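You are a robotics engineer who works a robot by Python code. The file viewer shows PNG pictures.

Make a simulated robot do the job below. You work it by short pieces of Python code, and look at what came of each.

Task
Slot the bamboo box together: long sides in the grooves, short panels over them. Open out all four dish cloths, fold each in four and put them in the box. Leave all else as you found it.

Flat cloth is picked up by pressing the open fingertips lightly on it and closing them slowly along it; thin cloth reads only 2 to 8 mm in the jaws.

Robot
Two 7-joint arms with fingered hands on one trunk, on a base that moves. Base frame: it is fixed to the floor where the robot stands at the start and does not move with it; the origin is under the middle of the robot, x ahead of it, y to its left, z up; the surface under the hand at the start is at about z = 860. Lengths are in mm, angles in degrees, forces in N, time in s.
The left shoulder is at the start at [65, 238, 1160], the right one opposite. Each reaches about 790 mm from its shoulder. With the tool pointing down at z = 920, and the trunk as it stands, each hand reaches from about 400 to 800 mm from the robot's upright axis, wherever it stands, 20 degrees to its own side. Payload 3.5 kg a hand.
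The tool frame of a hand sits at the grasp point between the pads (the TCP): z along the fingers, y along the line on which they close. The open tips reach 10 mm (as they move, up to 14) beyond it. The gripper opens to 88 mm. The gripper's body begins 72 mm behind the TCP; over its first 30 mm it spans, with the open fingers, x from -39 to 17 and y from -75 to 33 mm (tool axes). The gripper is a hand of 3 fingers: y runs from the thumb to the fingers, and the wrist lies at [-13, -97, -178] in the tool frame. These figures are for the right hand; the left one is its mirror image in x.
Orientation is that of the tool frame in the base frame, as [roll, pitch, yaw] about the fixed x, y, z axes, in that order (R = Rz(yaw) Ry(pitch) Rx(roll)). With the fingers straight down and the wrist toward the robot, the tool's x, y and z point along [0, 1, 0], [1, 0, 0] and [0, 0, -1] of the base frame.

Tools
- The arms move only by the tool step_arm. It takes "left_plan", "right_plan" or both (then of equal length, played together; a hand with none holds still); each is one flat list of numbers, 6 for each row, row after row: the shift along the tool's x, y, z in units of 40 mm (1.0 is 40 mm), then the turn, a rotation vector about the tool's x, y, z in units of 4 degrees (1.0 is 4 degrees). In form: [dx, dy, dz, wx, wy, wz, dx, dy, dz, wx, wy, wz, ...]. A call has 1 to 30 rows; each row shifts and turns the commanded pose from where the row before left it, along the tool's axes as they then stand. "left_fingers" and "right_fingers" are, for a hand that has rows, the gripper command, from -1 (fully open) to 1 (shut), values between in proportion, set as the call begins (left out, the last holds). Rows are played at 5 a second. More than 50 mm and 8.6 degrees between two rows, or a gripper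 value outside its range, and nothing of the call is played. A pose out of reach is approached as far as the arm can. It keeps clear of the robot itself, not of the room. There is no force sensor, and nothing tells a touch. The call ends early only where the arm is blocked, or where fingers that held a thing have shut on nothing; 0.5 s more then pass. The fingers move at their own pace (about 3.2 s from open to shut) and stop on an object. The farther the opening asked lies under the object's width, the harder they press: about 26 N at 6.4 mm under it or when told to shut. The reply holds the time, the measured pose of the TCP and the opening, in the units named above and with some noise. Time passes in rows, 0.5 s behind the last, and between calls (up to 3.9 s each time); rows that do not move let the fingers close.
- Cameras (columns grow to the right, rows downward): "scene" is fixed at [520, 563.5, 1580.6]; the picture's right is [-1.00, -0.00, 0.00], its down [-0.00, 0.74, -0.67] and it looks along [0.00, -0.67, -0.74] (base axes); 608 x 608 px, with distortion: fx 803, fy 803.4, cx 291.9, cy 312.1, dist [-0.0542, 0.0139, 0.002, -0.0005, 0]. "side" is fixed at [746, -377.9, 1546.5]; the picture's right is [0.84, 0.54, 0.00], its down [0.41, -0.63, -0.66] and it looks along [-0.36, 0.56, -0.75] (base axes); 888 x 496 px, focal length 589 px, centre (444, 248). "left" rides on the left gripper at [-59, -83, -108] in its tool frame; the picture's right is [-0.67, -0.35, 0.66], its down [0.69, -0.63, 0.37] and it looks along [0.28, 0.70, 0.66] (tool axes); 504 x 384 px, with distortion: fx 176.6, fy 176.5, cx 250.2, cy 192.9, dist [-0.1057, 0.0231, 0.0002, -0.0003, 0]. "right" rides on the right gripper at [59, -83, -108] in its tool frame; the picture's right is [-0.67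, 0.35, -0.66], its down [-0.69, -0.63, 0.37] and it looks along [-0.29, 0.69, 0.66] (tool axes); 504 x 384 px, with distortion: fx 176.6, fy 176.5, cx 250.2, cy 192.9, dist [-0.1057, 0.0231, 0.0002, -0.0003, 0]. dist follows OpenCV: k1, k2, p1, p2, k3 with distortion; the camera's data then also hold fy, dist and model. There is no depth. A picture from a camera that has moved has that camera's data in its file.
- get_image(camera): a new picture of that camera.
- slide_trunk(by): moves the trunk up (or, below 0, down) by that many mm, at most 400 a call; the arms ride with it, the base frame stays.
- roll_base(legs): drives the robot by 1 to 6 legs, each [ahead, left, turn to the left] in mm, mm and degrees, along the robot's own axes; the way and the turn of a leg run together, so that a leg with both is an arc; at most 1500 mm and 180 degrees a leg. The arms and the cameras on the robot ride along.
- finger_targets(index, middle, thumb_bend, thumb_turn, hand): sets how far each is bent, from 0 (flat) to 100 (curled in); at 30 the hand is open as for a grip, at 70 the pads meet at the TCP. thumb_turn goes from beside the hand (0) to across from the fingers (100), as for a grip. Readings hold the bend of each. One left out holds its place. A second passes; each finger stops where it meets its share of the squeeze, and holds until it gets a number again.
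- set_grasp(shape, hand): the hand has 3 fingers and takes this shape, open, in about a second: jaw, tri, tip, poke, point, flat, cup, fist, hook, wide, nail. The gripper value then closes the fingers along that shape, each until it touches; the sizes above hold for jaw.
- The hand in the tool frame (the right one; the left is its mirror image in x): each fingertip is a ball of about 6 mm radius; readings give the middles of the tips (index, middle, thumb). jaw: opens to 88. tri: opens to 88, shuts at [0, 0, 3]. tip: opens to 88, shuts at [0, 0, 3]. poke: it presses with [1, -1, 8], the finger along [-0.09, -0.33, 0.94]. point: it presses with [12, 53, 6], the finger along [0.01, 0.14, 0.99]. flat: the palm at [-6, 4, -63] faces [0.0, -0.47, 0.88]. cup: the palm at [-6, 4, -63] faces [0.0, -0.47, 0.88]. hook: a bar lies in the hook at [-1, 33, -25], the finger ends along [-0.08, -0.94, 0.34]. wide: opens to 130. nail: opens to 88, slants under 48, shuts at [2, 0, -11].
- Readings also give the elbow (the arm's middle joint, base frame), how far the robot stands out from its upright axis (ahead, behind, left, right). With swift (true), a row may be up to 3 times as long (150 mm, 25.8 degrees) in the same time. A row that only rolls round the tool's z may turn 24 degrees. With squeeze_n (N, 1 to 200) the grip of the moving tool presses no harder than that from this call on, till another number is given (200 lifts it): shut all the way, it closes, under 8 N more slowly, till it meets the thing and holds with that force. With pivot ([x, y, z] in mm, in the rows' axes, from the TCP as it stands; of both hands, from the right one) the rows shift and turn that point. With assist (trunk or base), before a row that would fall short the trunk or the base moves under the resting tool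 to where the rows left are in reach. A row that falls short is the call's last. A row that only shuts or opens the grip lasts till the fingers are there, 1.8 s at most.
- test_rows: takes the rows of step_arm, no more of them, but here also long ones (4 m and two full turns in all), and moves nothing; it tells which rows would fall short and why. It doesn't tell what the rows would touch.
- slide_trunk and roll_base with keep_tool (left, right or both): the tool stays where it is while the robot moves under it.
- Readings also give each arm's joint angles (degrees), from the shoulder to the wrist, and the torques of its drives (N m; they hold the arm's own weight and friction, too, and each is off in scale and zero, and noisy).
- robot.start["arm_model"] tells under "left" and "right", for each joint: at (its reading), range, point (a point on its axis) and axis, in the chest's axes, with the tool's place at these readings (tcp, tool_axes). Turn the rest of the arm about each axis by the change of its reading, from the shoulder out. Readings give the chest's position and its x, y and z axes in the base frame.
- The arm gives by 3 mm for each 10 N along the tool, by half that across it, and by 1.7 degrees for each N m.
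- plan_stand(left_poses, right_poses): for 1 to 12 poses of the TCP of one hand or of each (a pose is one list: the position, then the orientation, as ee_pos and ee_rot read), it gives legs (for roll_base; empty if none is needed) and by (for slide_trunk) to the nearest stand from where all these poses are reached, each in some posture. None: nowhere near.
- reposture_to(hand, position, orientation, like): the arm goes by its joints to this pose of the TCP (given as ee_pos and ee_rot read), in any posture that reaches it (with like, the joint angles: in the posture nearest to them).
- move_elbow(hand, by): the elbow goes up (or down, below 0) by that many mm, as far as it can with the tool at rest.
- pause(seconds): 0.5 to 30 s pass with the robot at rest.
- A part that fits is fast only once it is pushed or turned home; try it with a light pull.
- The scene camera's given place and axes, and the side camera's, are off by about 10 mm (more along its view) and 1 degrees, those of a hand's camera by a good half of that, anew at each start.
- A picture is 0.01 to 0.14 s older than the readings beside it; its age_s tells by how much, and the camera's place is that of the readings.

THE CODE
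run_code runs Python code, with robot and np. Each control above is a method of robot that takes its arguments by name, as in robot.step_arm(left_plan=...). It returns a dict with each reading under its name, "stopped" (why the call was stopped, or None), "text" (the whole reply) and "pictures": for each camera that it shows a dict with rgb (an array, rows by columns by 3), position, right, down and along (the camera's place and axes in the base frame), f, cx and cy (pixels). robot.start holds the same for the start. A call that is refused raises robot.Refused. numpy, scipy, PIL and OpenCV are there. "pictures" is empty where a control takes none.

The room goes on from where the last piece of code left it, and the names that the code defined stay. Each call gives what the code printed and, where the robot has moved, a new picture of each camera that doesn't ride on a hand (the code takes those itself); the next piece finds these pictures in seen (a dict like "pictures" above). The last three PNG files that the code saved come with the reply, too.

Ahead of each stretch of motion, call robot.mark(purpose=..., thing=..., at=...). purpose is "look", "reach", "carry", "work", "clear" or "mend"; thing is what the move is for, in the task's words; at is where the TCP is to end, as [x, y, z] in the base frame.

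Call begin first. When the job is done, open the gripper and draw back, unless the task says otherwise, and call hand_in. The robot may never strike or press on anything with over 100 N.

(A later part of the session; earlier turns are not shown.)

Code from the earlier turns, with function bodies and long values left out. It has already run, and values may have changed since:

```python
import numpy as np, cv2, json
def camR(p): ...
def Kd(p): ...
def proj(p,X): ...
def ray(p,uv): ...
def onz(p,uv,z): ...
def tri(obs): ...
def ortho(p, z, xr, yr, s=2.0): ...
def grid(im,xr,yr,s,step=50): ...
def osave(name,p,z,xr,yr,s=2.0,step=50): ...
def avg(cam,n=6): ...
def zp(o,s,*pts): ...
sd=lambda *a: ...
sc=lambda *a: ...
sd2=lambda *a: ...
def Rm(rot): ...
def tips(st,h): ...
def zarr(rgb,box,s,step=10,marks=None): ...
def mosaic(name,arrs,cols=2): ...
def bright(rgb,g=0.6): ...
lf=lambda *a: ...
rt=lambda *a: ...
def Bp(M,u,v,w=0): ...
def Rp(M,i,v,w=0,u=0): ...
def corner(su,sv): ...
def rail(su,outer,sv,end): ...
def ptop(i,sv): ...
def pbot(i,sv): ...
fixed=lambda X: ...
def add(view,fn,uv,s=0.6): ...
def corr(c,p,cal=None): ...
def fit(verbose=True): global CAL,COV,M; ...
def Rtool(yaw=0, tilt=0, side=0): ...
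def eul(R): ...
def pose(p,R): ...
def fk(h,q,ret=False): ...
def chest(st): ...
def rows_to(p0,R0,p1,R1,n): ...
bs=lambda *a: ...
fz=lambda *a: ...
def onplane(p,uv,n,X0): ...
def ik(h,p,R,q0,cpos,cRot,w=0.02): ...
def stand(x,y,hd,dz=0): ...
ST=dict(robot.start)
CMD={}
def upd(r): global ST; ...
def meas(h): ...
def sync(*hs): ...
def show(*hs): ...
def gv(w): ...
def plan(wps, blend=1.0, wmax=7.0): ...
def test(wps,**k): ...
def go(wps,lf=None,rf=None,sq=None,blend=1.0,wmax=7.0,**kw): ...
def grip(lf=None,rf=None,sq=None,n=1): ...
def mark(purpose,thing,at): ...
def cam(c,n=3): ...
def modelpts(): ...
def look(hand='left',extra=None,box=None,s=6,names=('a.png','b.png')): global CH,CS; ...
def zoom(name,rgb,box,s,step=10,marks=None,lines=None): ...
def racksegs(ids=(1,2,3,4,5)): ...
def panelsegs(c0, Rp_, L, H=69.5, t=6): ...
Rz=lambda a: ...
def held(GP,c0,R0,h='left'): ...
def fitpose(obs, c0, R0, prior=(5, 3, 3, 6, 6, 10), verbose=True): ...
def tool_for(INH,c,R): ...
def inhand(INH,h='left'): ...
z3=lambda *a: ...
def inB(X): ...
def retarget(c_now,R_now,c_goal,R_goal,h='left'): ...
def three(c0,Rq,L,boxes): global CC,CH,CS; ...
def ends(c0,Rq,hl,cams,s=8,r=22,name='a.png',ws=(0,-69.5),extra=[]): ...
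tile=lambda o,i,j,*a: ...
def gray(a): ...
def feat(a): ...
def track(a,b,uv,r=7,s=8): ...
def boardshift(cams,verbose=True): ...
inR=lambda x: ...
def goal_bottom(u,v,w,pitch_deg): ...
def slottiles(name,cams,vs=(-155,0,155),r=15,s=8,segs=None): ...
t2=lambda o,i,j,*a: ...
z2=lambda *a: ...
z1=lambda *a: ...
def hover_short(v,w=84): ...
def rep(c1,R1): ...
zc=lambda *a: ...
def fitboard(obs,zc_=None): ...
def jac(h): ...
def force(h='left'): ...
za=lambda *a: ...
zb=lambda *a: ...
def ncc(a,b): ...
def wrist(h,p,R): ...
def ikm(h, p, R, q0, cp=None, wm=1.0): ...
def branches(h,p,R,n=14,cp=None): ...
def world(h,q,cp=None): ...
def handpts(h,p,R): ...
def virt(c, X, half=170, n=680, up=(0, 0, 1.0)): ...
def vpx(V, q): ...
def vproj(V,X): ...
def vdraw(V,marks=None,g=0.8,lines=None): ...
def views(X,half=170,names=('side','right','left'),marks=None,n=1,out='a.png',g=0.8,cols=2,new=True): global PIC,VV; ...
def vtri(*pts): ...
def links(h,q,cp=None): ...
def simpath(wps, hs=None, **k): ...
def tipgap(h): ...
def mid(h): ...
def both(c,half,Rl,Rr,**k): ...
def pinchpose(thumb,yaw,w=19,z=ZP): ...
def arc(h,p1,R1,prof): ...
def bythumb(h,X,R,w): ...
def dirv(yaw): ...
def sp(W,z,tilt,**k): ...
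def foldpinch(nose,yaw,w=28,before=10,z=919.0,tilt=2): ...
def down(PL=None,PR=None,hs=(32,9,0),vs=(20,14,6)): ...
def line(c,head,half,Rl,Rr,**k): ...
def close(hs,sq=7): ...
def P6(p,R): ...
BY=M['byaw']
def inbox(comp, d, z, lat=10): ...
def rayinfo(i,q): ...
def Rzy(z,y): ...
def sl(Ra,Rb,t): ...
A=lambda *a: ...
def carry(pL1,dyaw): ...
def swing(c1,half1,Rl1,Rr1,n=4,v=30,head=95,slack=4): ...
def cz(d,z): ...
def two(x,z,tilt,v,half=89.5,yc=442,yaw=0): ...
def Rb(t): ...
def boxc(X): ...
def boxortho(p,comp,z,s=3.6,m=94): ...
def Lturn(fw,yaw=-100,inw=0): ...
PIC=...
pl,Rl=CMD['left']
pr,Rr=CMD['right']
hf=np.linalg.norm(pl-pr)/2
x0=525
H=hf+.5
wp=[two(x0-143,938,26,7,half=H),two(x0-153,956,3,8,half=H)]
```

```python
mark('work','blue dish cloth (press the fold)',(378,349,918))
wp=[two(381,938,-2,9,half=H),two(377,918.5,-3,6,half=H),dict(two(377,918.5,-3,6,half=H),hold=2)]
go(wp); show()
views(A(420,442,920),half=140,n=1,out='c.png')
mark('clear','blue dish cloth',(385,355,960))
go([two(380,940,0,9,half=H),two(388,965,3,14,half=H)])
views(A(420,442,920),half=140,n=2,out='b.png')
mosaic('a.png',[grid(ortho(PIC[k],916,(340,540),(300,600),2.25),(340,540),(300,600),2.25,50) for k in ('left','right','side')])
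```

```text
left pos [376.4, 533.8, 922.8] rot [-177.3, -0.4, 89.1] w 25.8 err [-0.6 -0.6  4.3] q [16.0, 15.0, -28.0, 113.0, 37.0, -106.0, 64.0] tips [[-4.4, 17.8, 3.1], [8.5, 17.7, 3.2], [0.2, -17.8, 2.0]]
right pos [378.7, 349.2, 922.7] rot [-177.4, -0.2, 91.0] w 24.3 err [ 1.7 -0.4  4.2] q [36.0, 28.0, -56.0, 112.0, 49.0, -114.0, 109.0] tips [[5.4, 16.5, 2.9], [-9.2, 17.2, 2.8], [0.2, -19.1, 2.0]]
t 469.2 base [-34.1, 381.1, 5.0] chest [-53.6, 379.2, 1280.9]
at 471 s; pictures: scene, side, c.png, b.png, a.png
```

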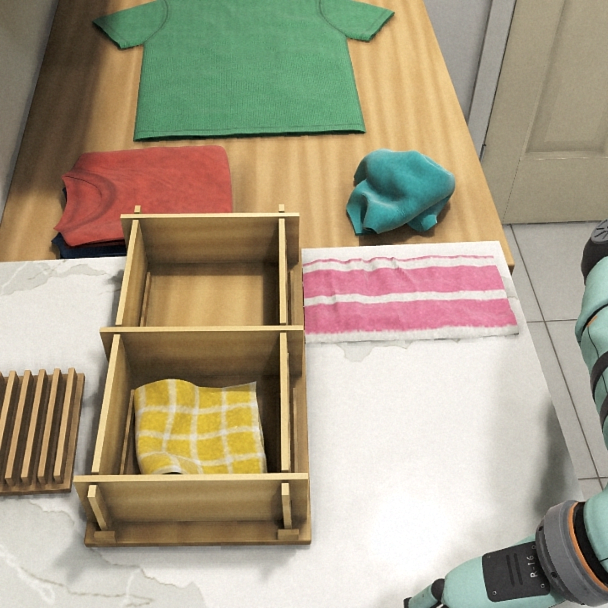

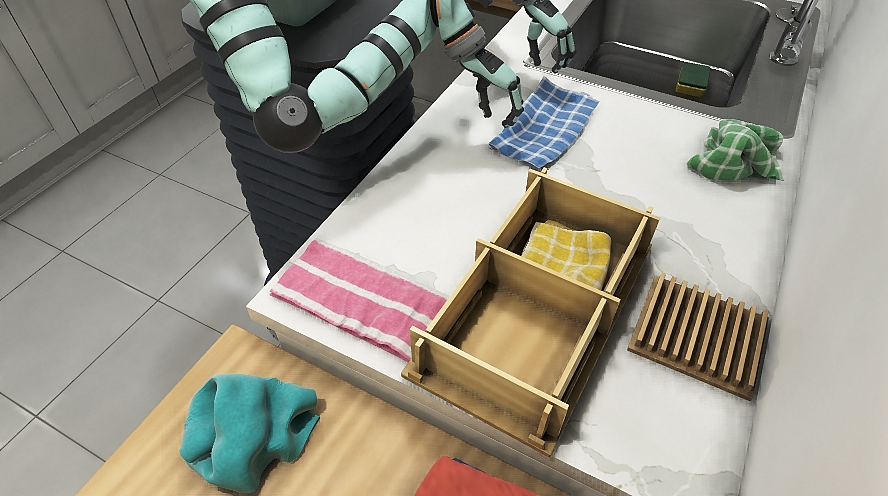

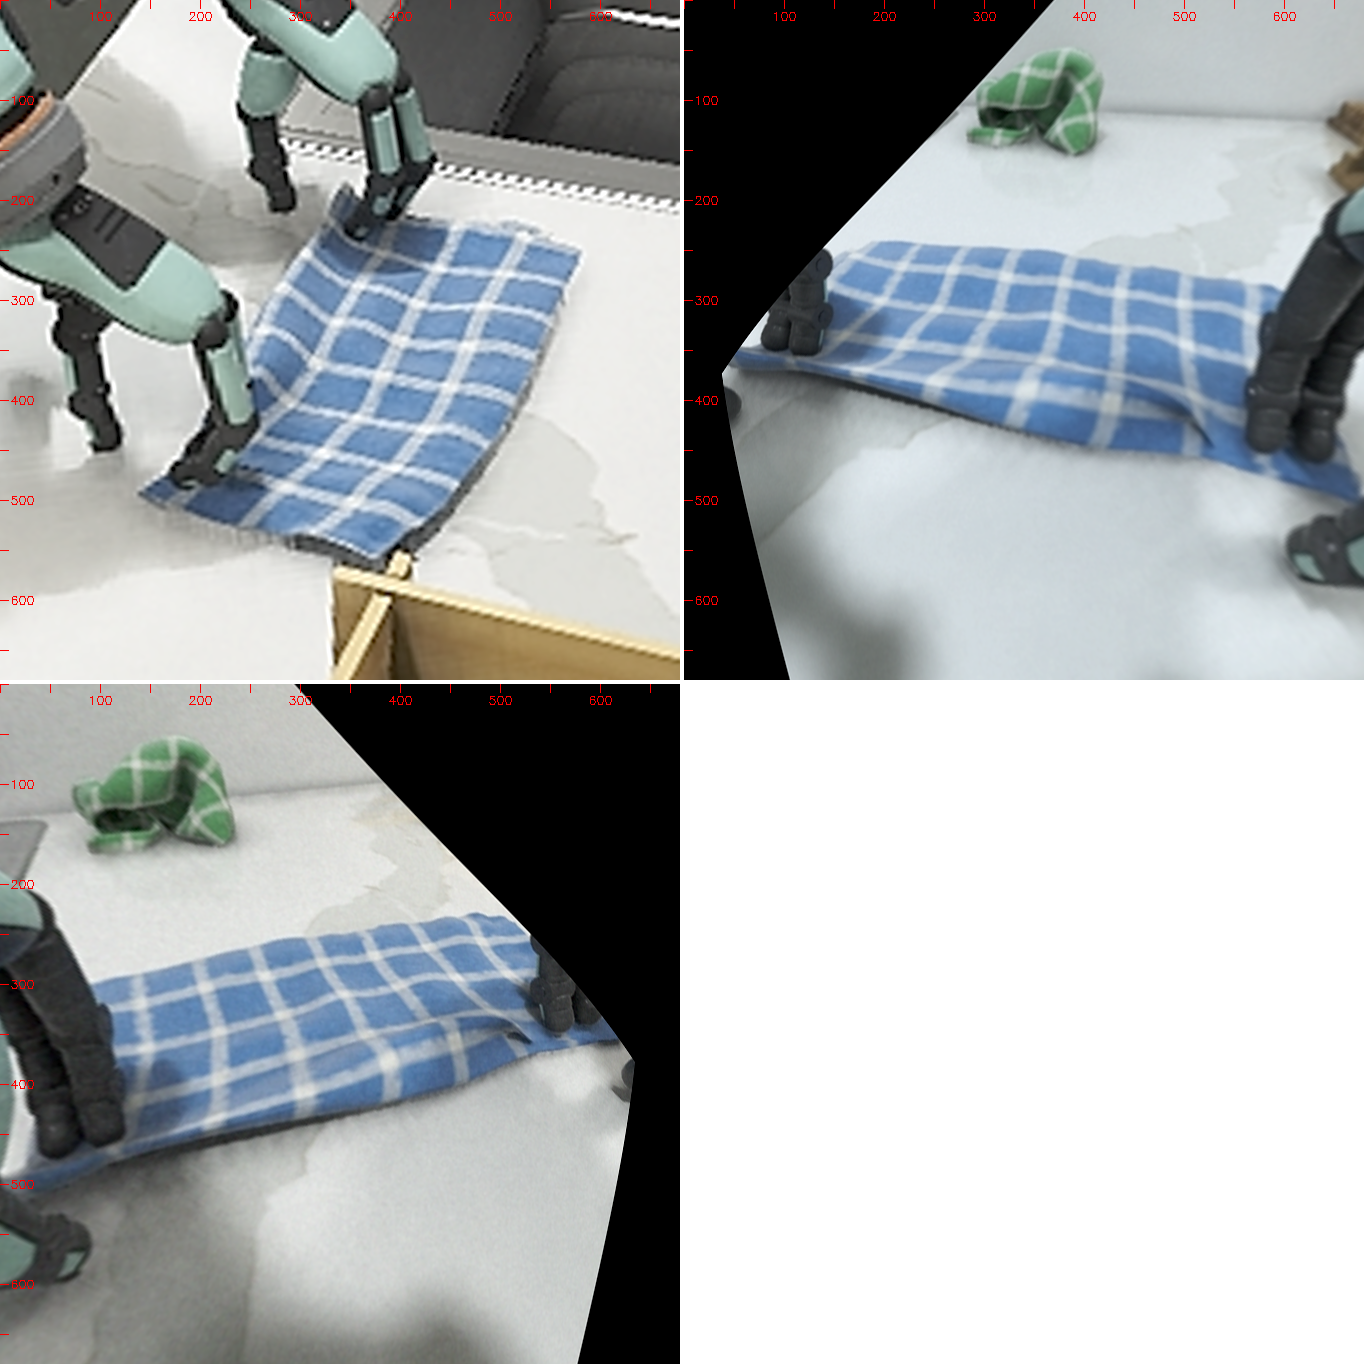

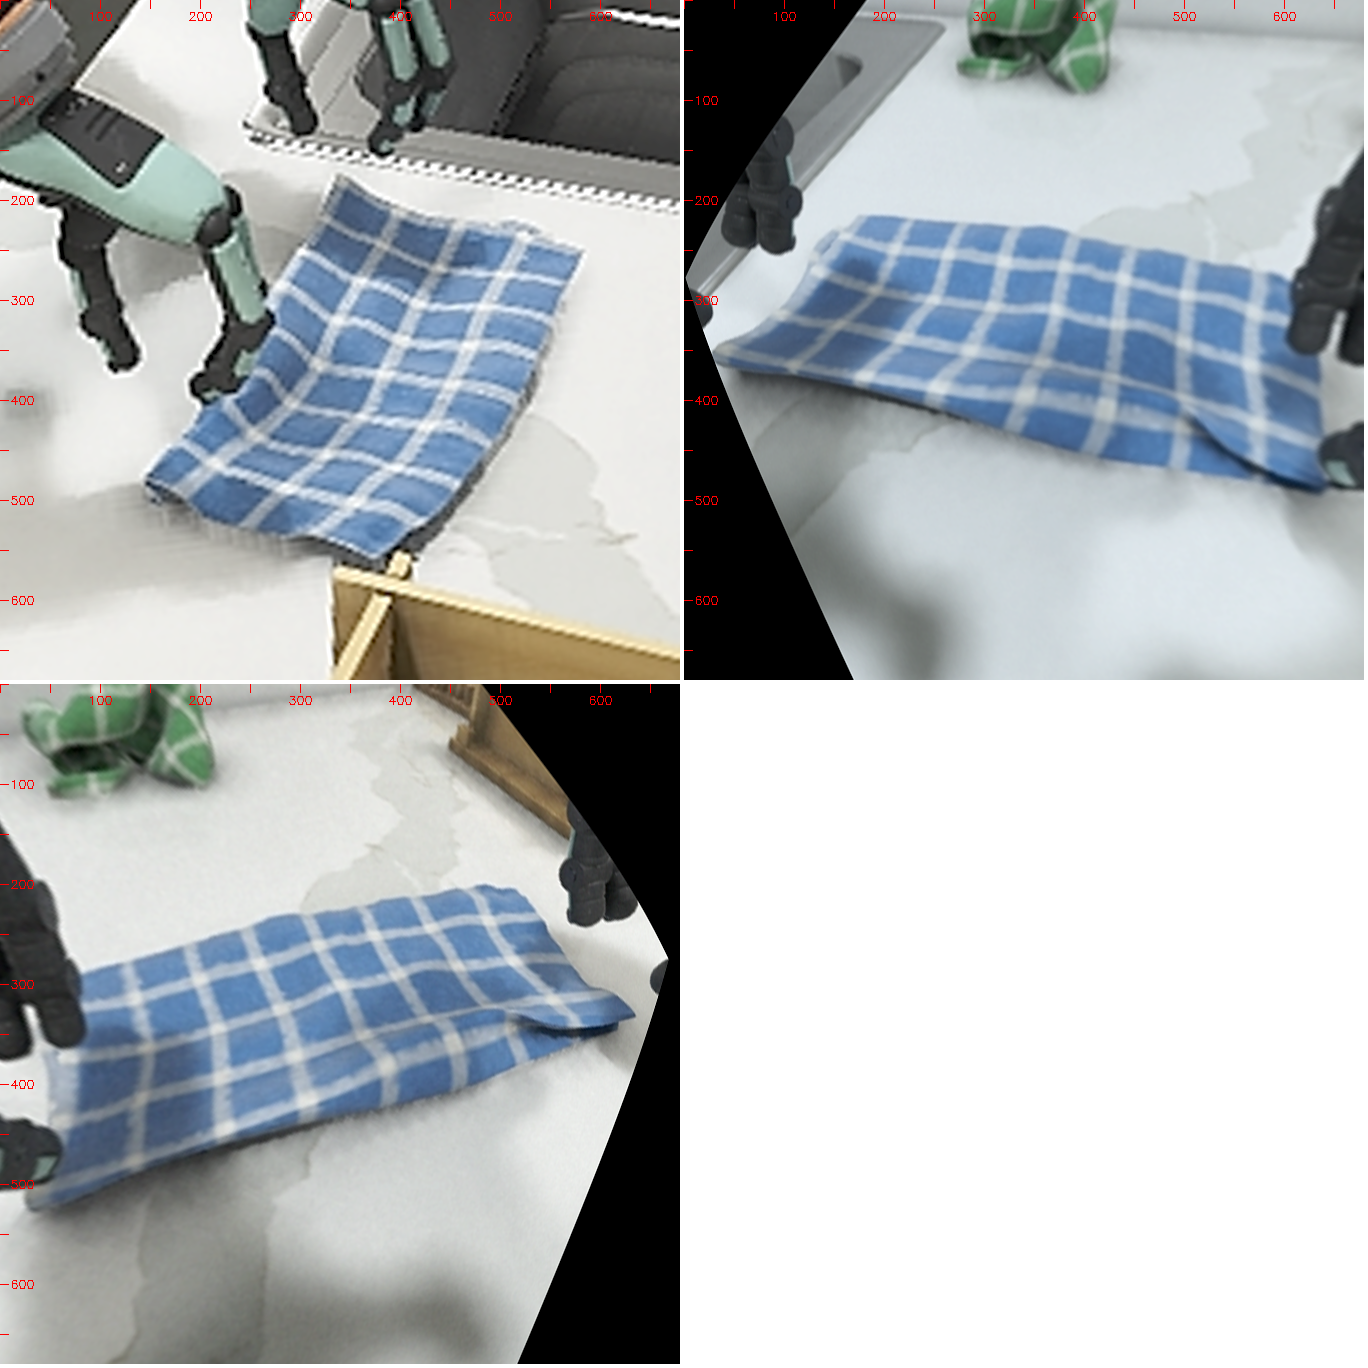

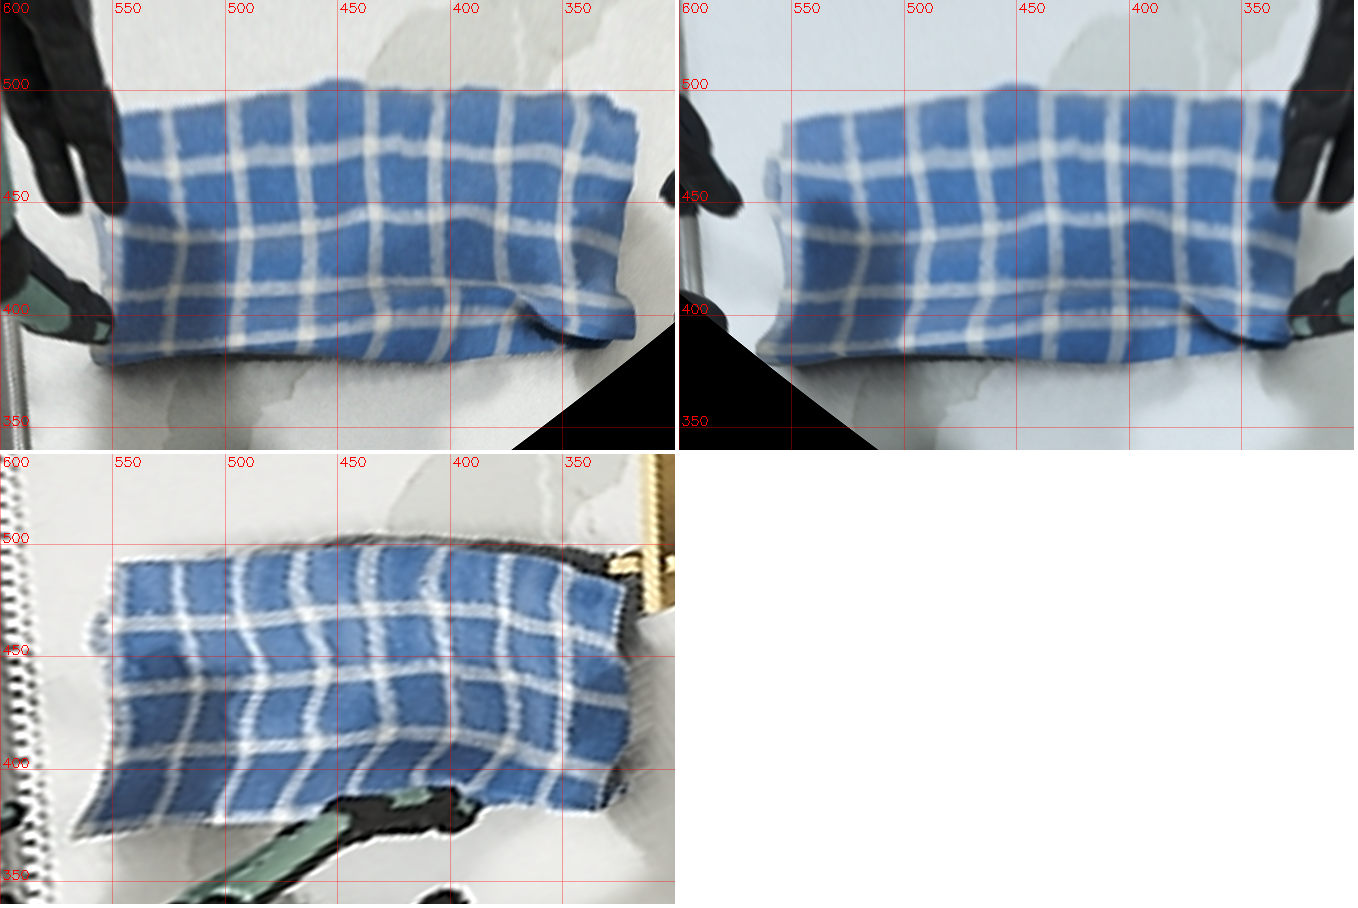

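```python
PR=(A(422,436,917.3),Rtool(90,0.3))
wp=[dict(left=(A(390,600,1030),Rtool(-18,12)),right=(A(405,385,975),Rtool(40,0)),v=22)]+down(None,PR,hs=(38,12,0),vs=(20,14,6))
if test(wp):
    simpath(wp); mark('reach','blue dish cloth strip centre',PR[0])
    go(wp,rf=gv(44)); show('right')
    close(['right'],sq=7.9); show('right')
    PIC={k:cam(k,2) for k in ('left','right','side')}
    mosaic('b.png',[grid(ortho(PIC[k],915,(340,540),(300,600),2.25),(340,540),(300,600),2.25,50) for k in ('left','right','side')])
    views(A(436,436,925),half=120,new=False)
```

```text
18 rows: every row is in reach
left lowest elbow [  71.  703. 1009.] min wrist z 1142.0 max err 0.0 end q [ 16.  33. -14. 126.  58. -92.  42.]
right lowest elbow [ 221.   59. 1077.] min wrist z 1095.0 max err 0.0 end q [ 51.  24. -55.  77.  94. -69. -19.]
right pos [422.1, 436.3, 921.1] rot [179.6, 0.3, 179.9] w 43.5 err [0.6 0.3 3.8] q [54.0, 27.0, -60.0, 79.0, 96.0, -63.0, -18.0] tips [[4.8, 27.4, 3.0], [-9.2, 27.7, 2.9], [-0.2, -29.0, 2.0]]
t 474.9 base [-34.1, 381.1, 5.0] chest [-52.4, 380.1, 1281.1]
gap [14.9] 477.5
right pos [422.3, 436.0, 921.9] rot [179.7, 0.3, 179.9] w 0.0 err [0.8 0.  4.6] q [54.0, 27.0, -60.0, 79.0, 96.0, -64.0, -18.0] tips [[4.9, 1.8, 2.8], [-9.5, 3.2, 3.3], [-0.8, -12.4, 2.8]]
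t 477.5 base [-34.1, 381.1, 5.0] chest [-53.0, 379.6, 1281.1]
at 478 s; pictures: scene, side, b.png, a.png
```

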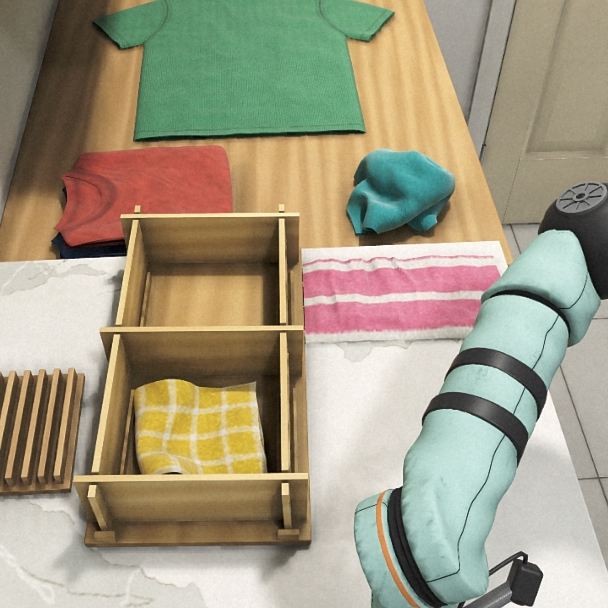

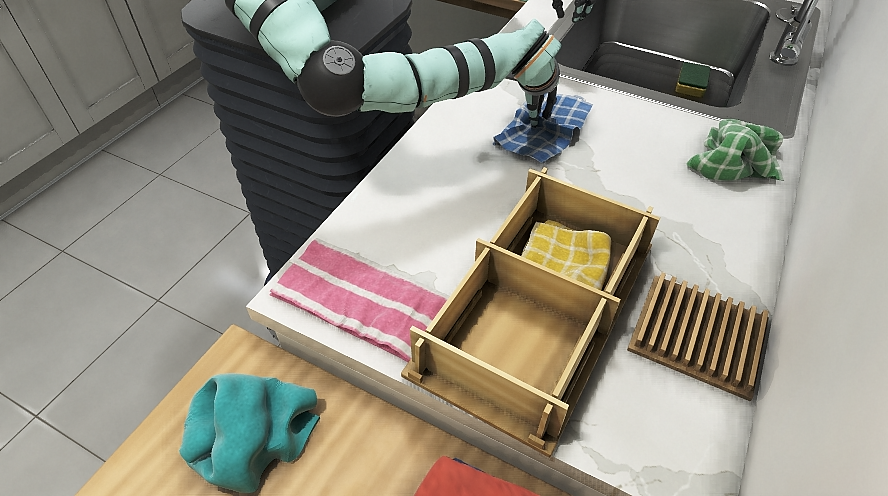

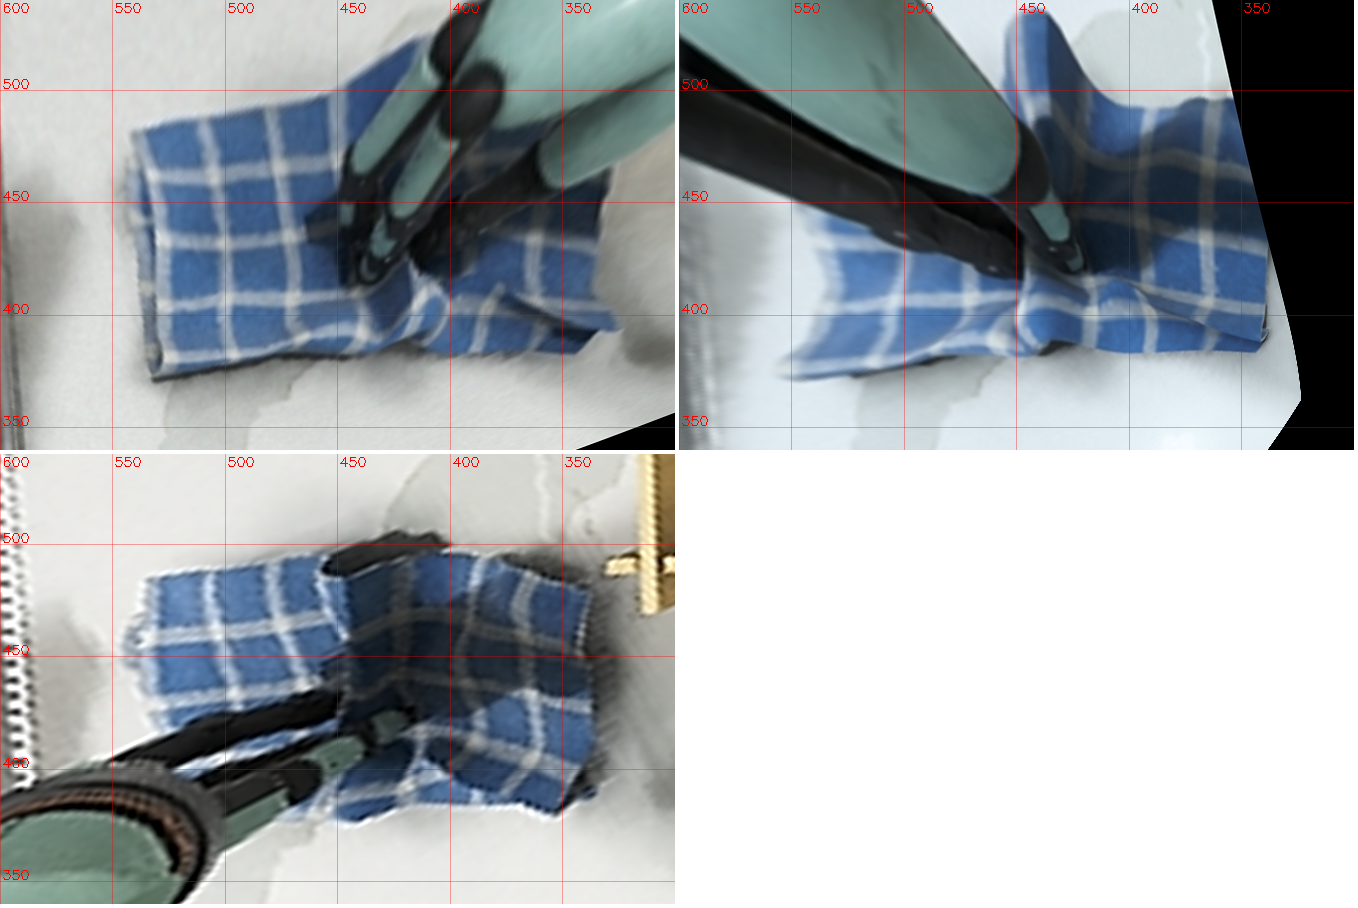

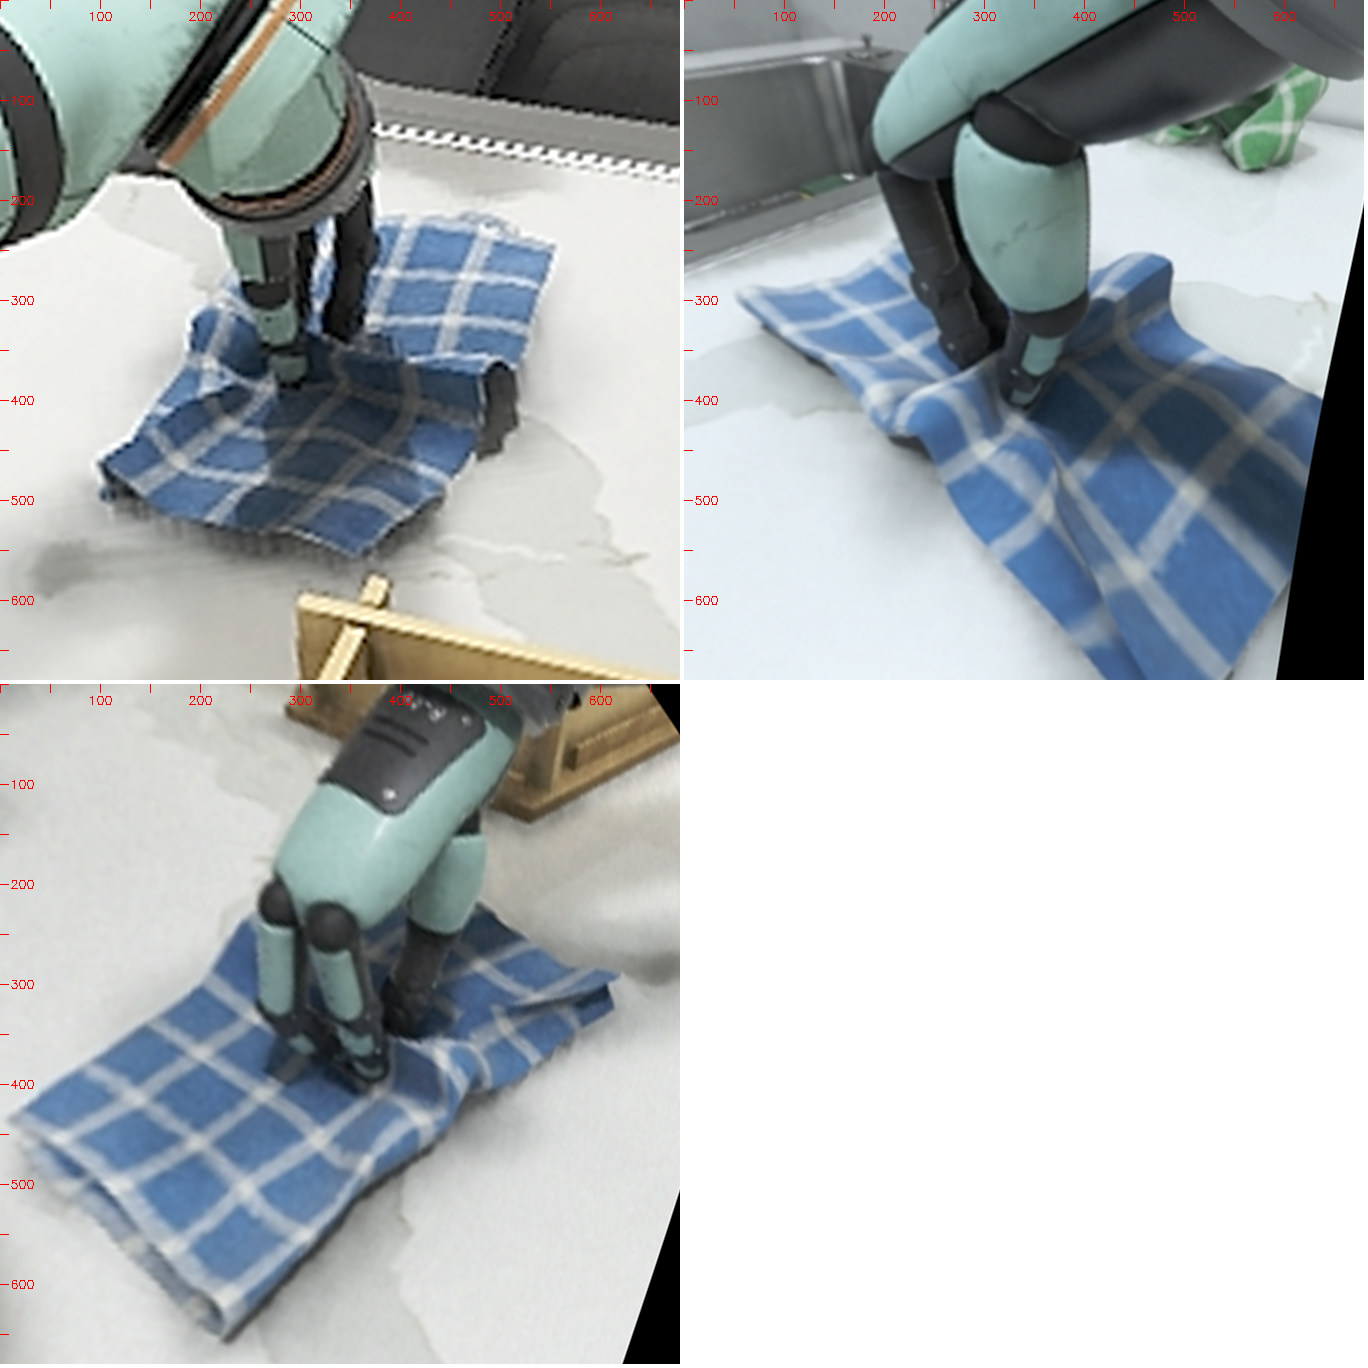

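```python
mark('work','blue dish cloth (second fold)',(430,420,1075))
Rr=CMD['right'][1]
go([dict(right=(A(421.5,436,945),Rr),v=8),dict(right=(A(421.5,436,1010),Rr),v=14),dict(right=(A(430,420,1075),Rtool(78,0)),v=18)],sq=10)
print(tipgap('right'),ST['right_fingertips'])
views(A(440,420,1020),half=110,n=1)
```

```text
13.4 [[4.9, 1.8, 2.8], [-9.5, 3.2, 3.3], [-0.4, -10.9, 2.8]]
at 482 s; pictures: scene, side, a.png
```

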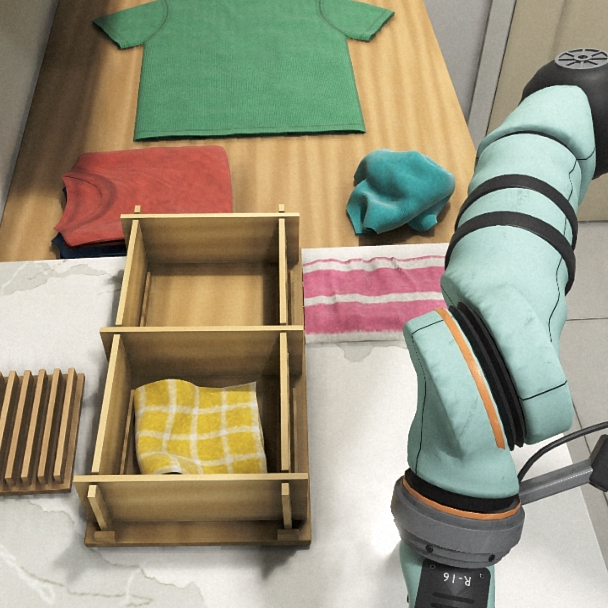

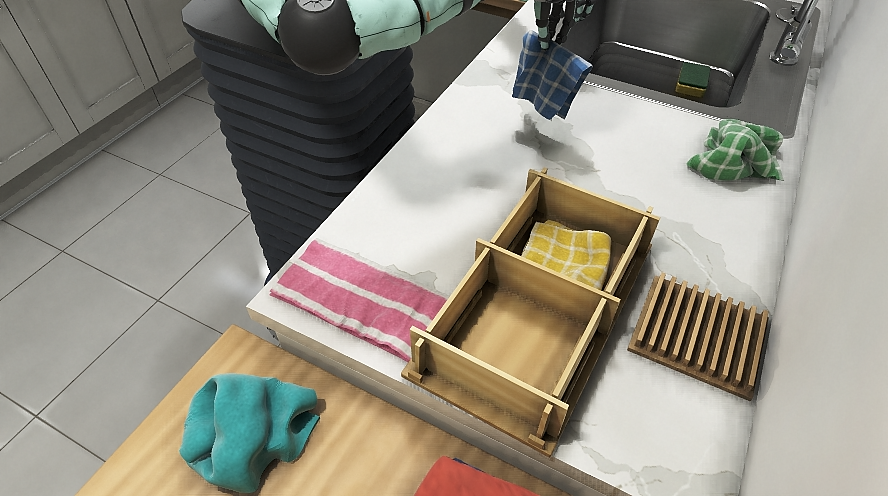

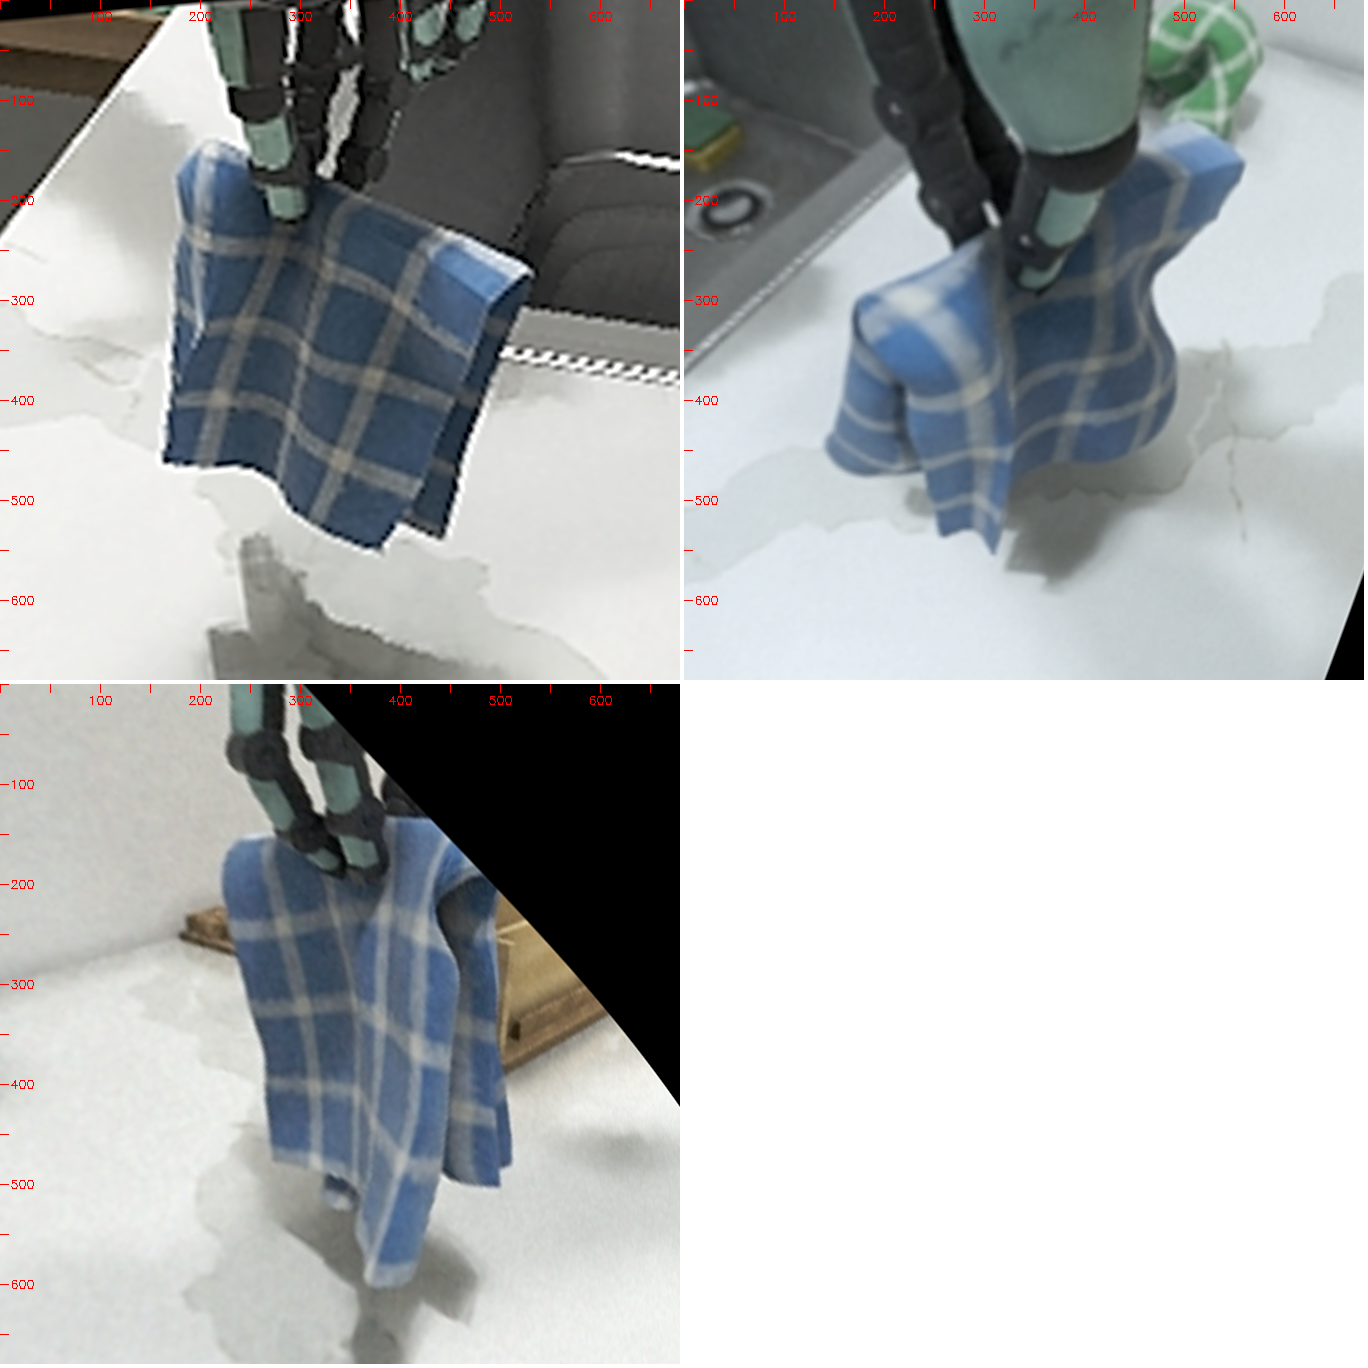

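```python
pT,RT=meas('right')
for nm,pts in dict(thumb_fold=[(0,(165,462)),(1,(310,553)),(2,(498,503))],fing_hem=[(0,(443,540)),(2,(272,478))],fing_fold=[(1,(145,450)),(2,(390,602))],thumb_hem=[(0,(380,550)),(1,(470,440))],top_hem=[(0,(532,275)),(1,(535,135)),(2,(228,165))],top_fold=[(0,(195,150)),(1,(178,300))]).items():
    X,e=vtri(*pts); print(nm,X,e,'tool',(RT.T@(X-pT)).round(0))
```

```text
thumb_fold [388.9 396.4 973.1] [[0.9, 1.1], [-0.4, -1.9], [0.9, -2.0]] tool [ 36. -32. 104.]
fing_hem [476.9 420.7 949.9] [[0.3, -0.1], [0.4, -0.1]] tool [-45.  10. 128.]
fing_fold [379.4 462.5 979.2] [[-1.7, -0.1], [-2.4, 0.1]] tool [59. 31. 98.]
thumb_hem [465.5 376.5 969.1] [[-3.0, 1.3], [4.2, -1.6]] tool [-43. -35. 108.]
top_hem [ 511.4  404.  1065.7] [[1.4, 1.8], [0.8, -4.1], [1.9, -3.0]] tool [-83.   2.  12.]
top_fold [ 391.5  424.1 1081.4] [[1.8, -1.7], [-4.6, 2.1]] tool [39. -4. -4.]
at 482 s; pictures: none, as the robot has not moved
```

```python
def Rb2(t,s=-7,y=-3): return Rtool(BY+y,t,s)
lat=16
wA=[dict(right=(A(540,315,1135),Rtool(40,10,-3)),v=30),dict(right=(inbox(1,190,1130,lat),Rb2(22)),v=28),dict(right=(inbox(1,198,1072,lat),Rb2(22)),v=14)]
wB=[dict(right=(inbox(1,188,1052,lat),Rb2(22)),v=12),dict(right=(inbox(1,150,1030,lat),Rb2(22)),v=14),dict(right=(inbox(1,112,1002,lat),Rb2(22)),v=14),dict(right=(inbox(1,88,977,lat),Rb2(20)),v=12)]
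if test(wA+wB):
    mark('carry','blue dish cloth',inbox(1,38,964,lat))
    go(wA); print(tipgap('right'))
    views(inbox(1,190,1015,0),half=110,names=('scene','side','right'),out='b.png')
    go(wB); show('right')
    views(inbox(1,110,985,0),half=100,names=('scene','side','right'))
```

```text
30 rows: every row is in reach
14.1
right pos [608.8, 170.2, 979.8] rot [159.7, 6.8, 89.2] w 0.0 err [-1.2 -0.5  2.8] q [46.0, 48.0, -53.0, 87.0, 28.0, -65.0, 82.0] tips [[5.2, 0.8, 3.1], [-9.5, 3.2, 3.3], [-2.9, -12.1, 3.0]]
t 490.6 base [-34.1, 381.1, 5.0] chest [-52.0, 379.2, 1281.2]
at 491 s; pictures: scene, side, b.png, a.png
```

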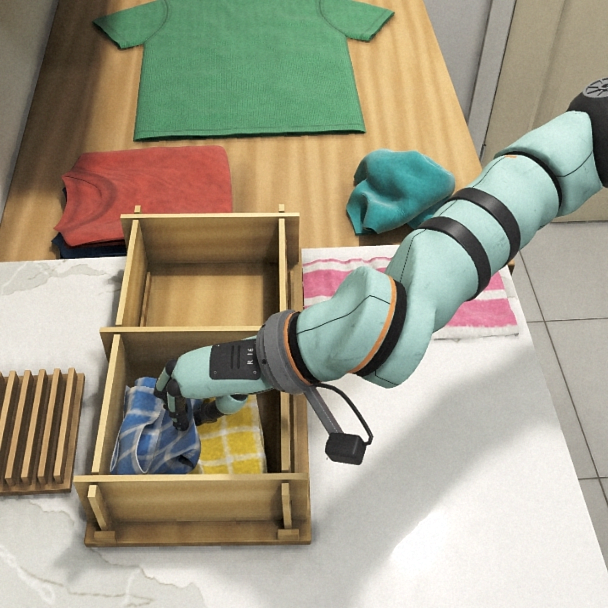

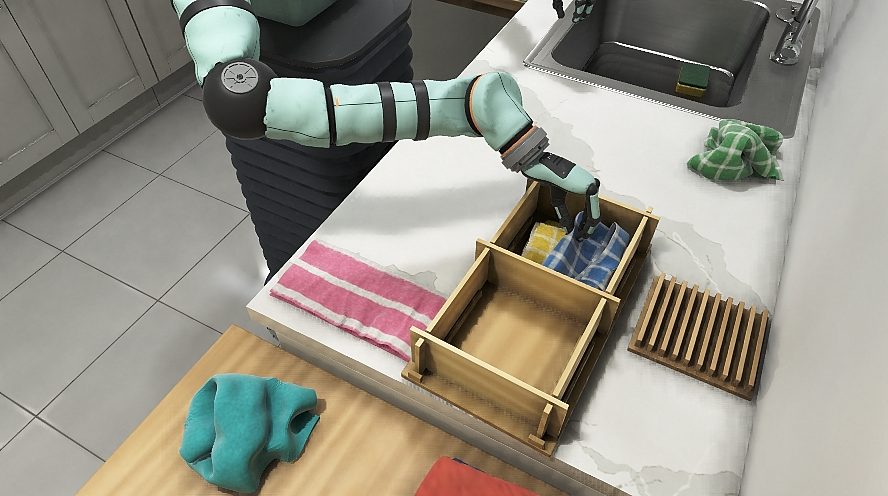

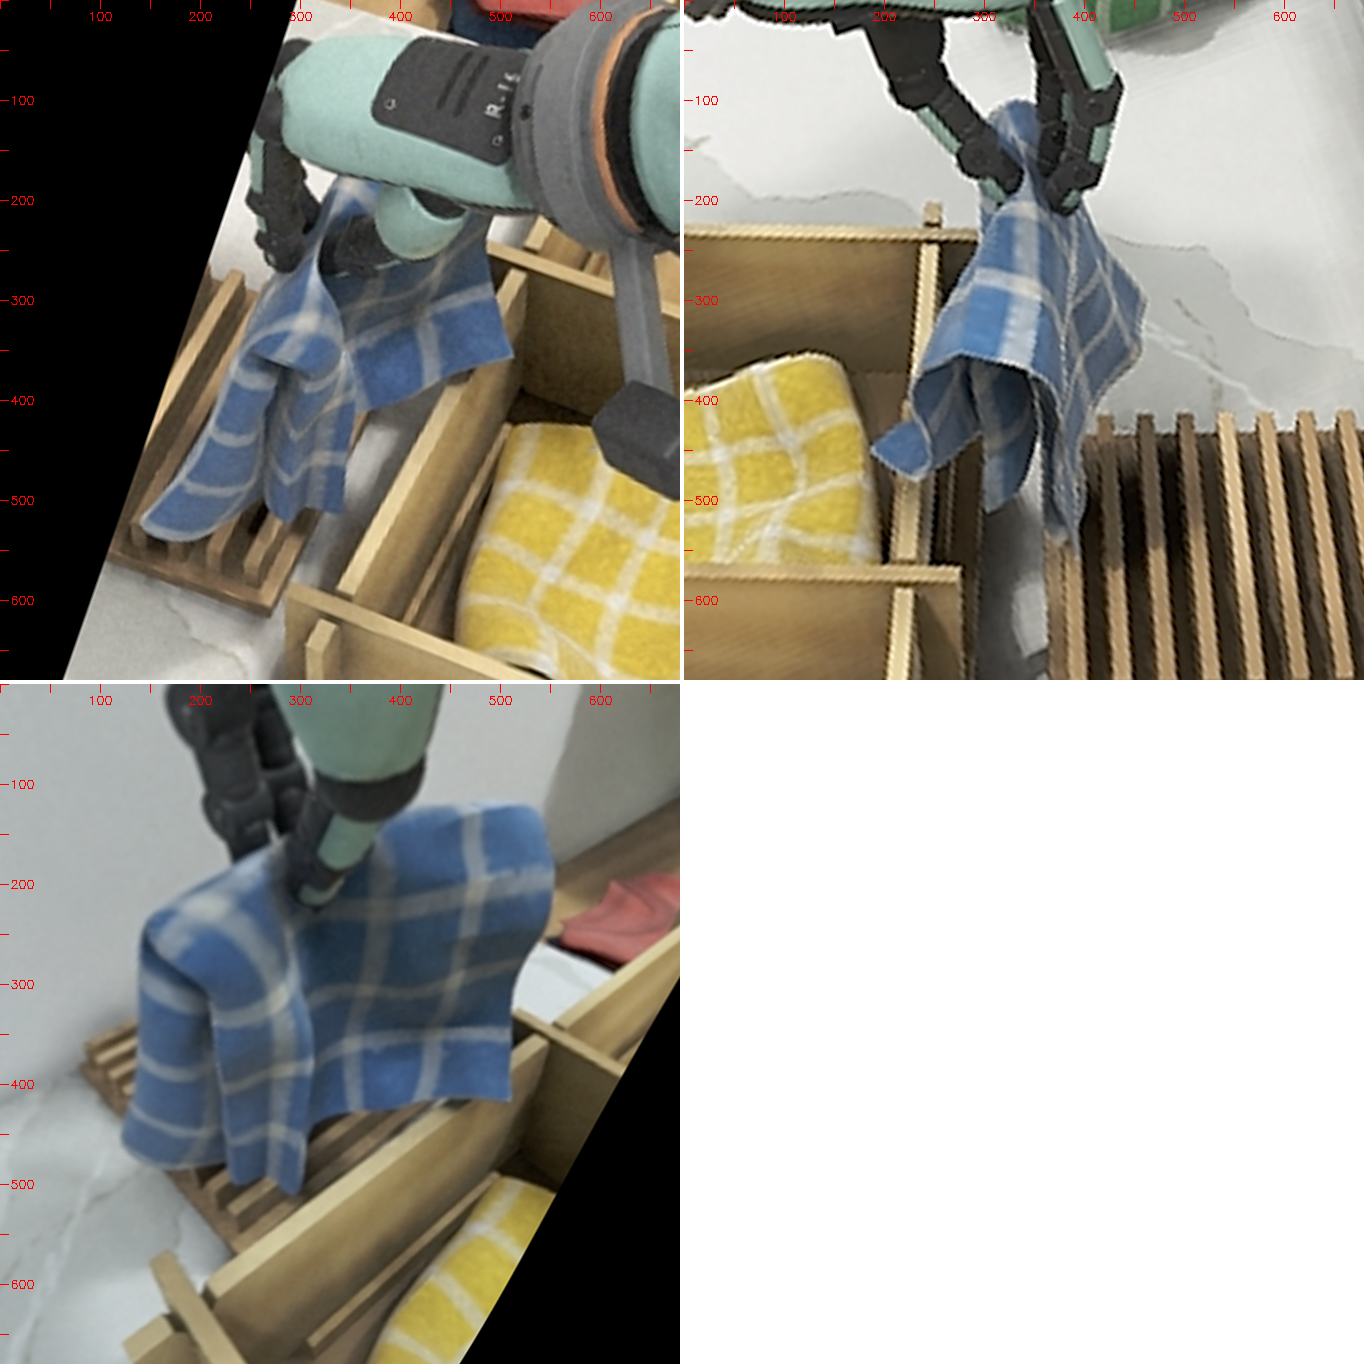

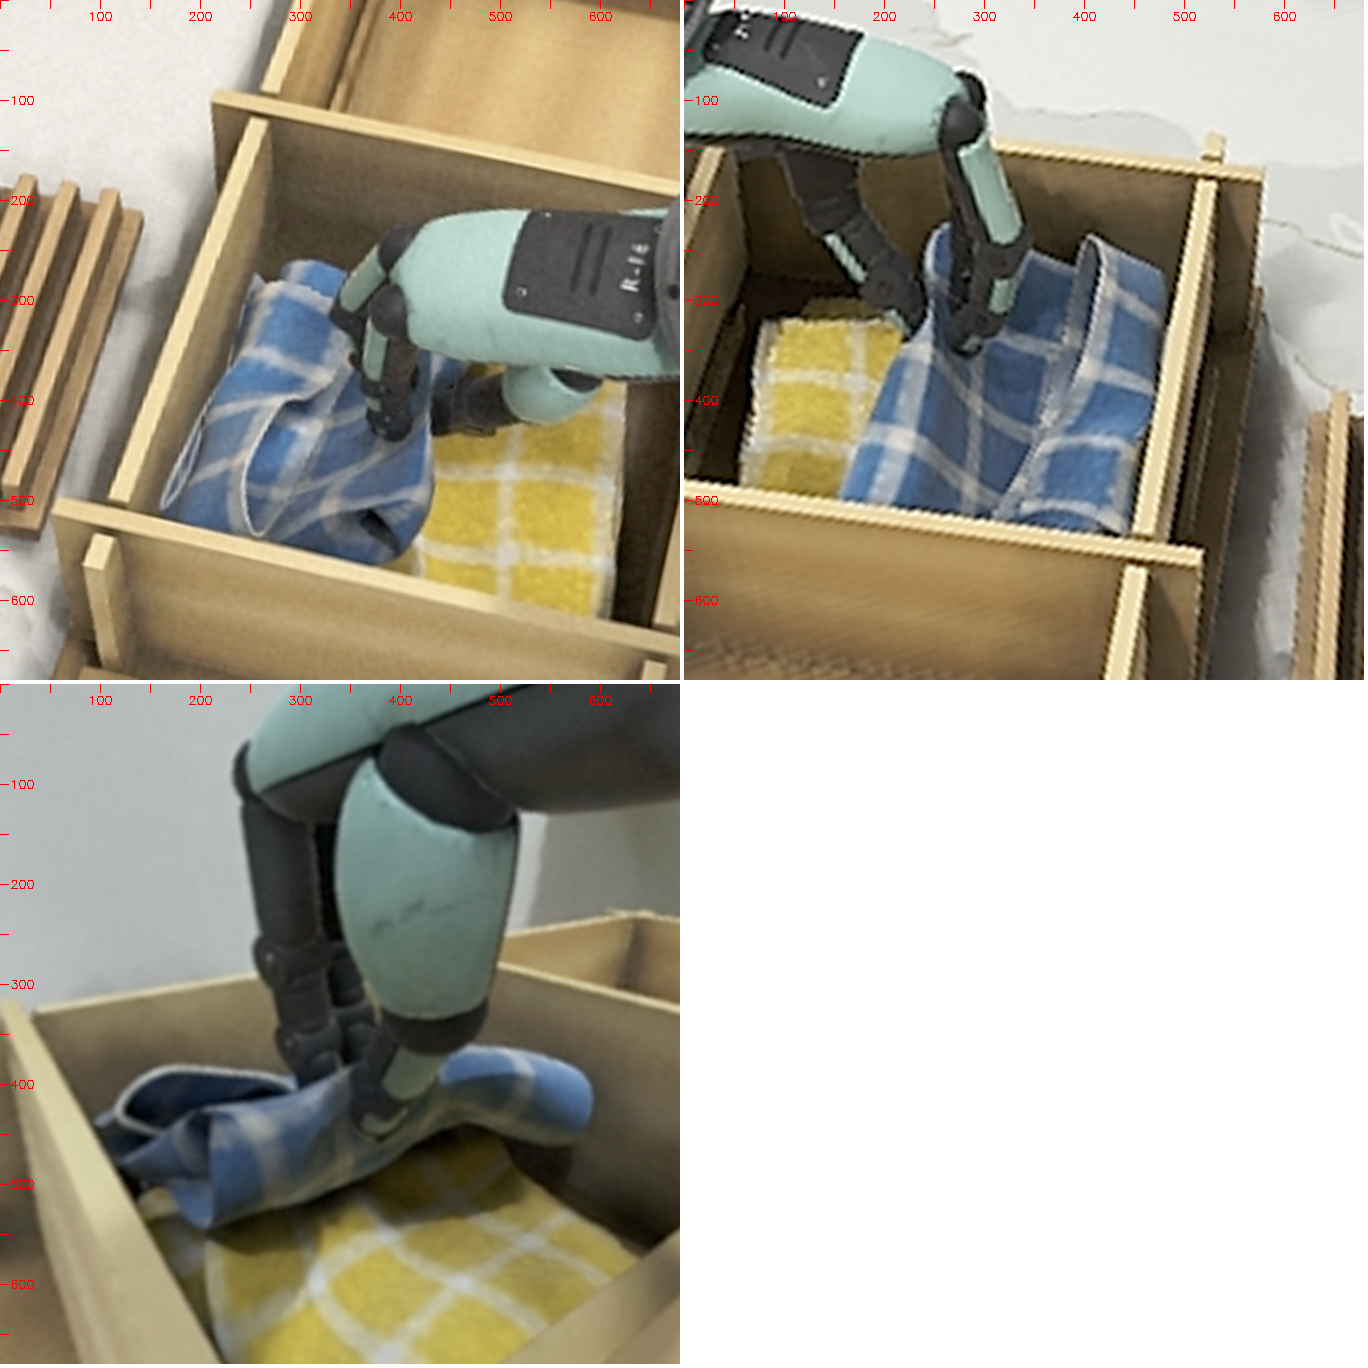

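```python
for nm,pts in dict(top_fold=[(0,(256,535)),(1,(408,238))],low_fold=[(0,(168,508)),(1,(478,272))],top_mid=[(0,(305,400)),(1,(360,420))],hemc=[(0,(255,275)),(1,(440,530))]).items():
    X,e=vtri(*pts); print(nm,boxc(X),e)
views(inbox(1,120,965,5),half=75,names=('scene','side','right'),n=3)
```

```text
top_fold [120.  62. 970.] [[-1.4, 0.2], [-0.9, -0.2]]
low_fold [146.  56. 964.] [[1.6, -0.2], [1.0, 0.2]]
top_mid [118.   1. 951.] [[2.6, -0.4], [1.8, 0.4]]
hemc [147. -40. 953.] [[1.0, -0.1], [0.7, 0.2]]
at 491 s; pictures: a.png
```

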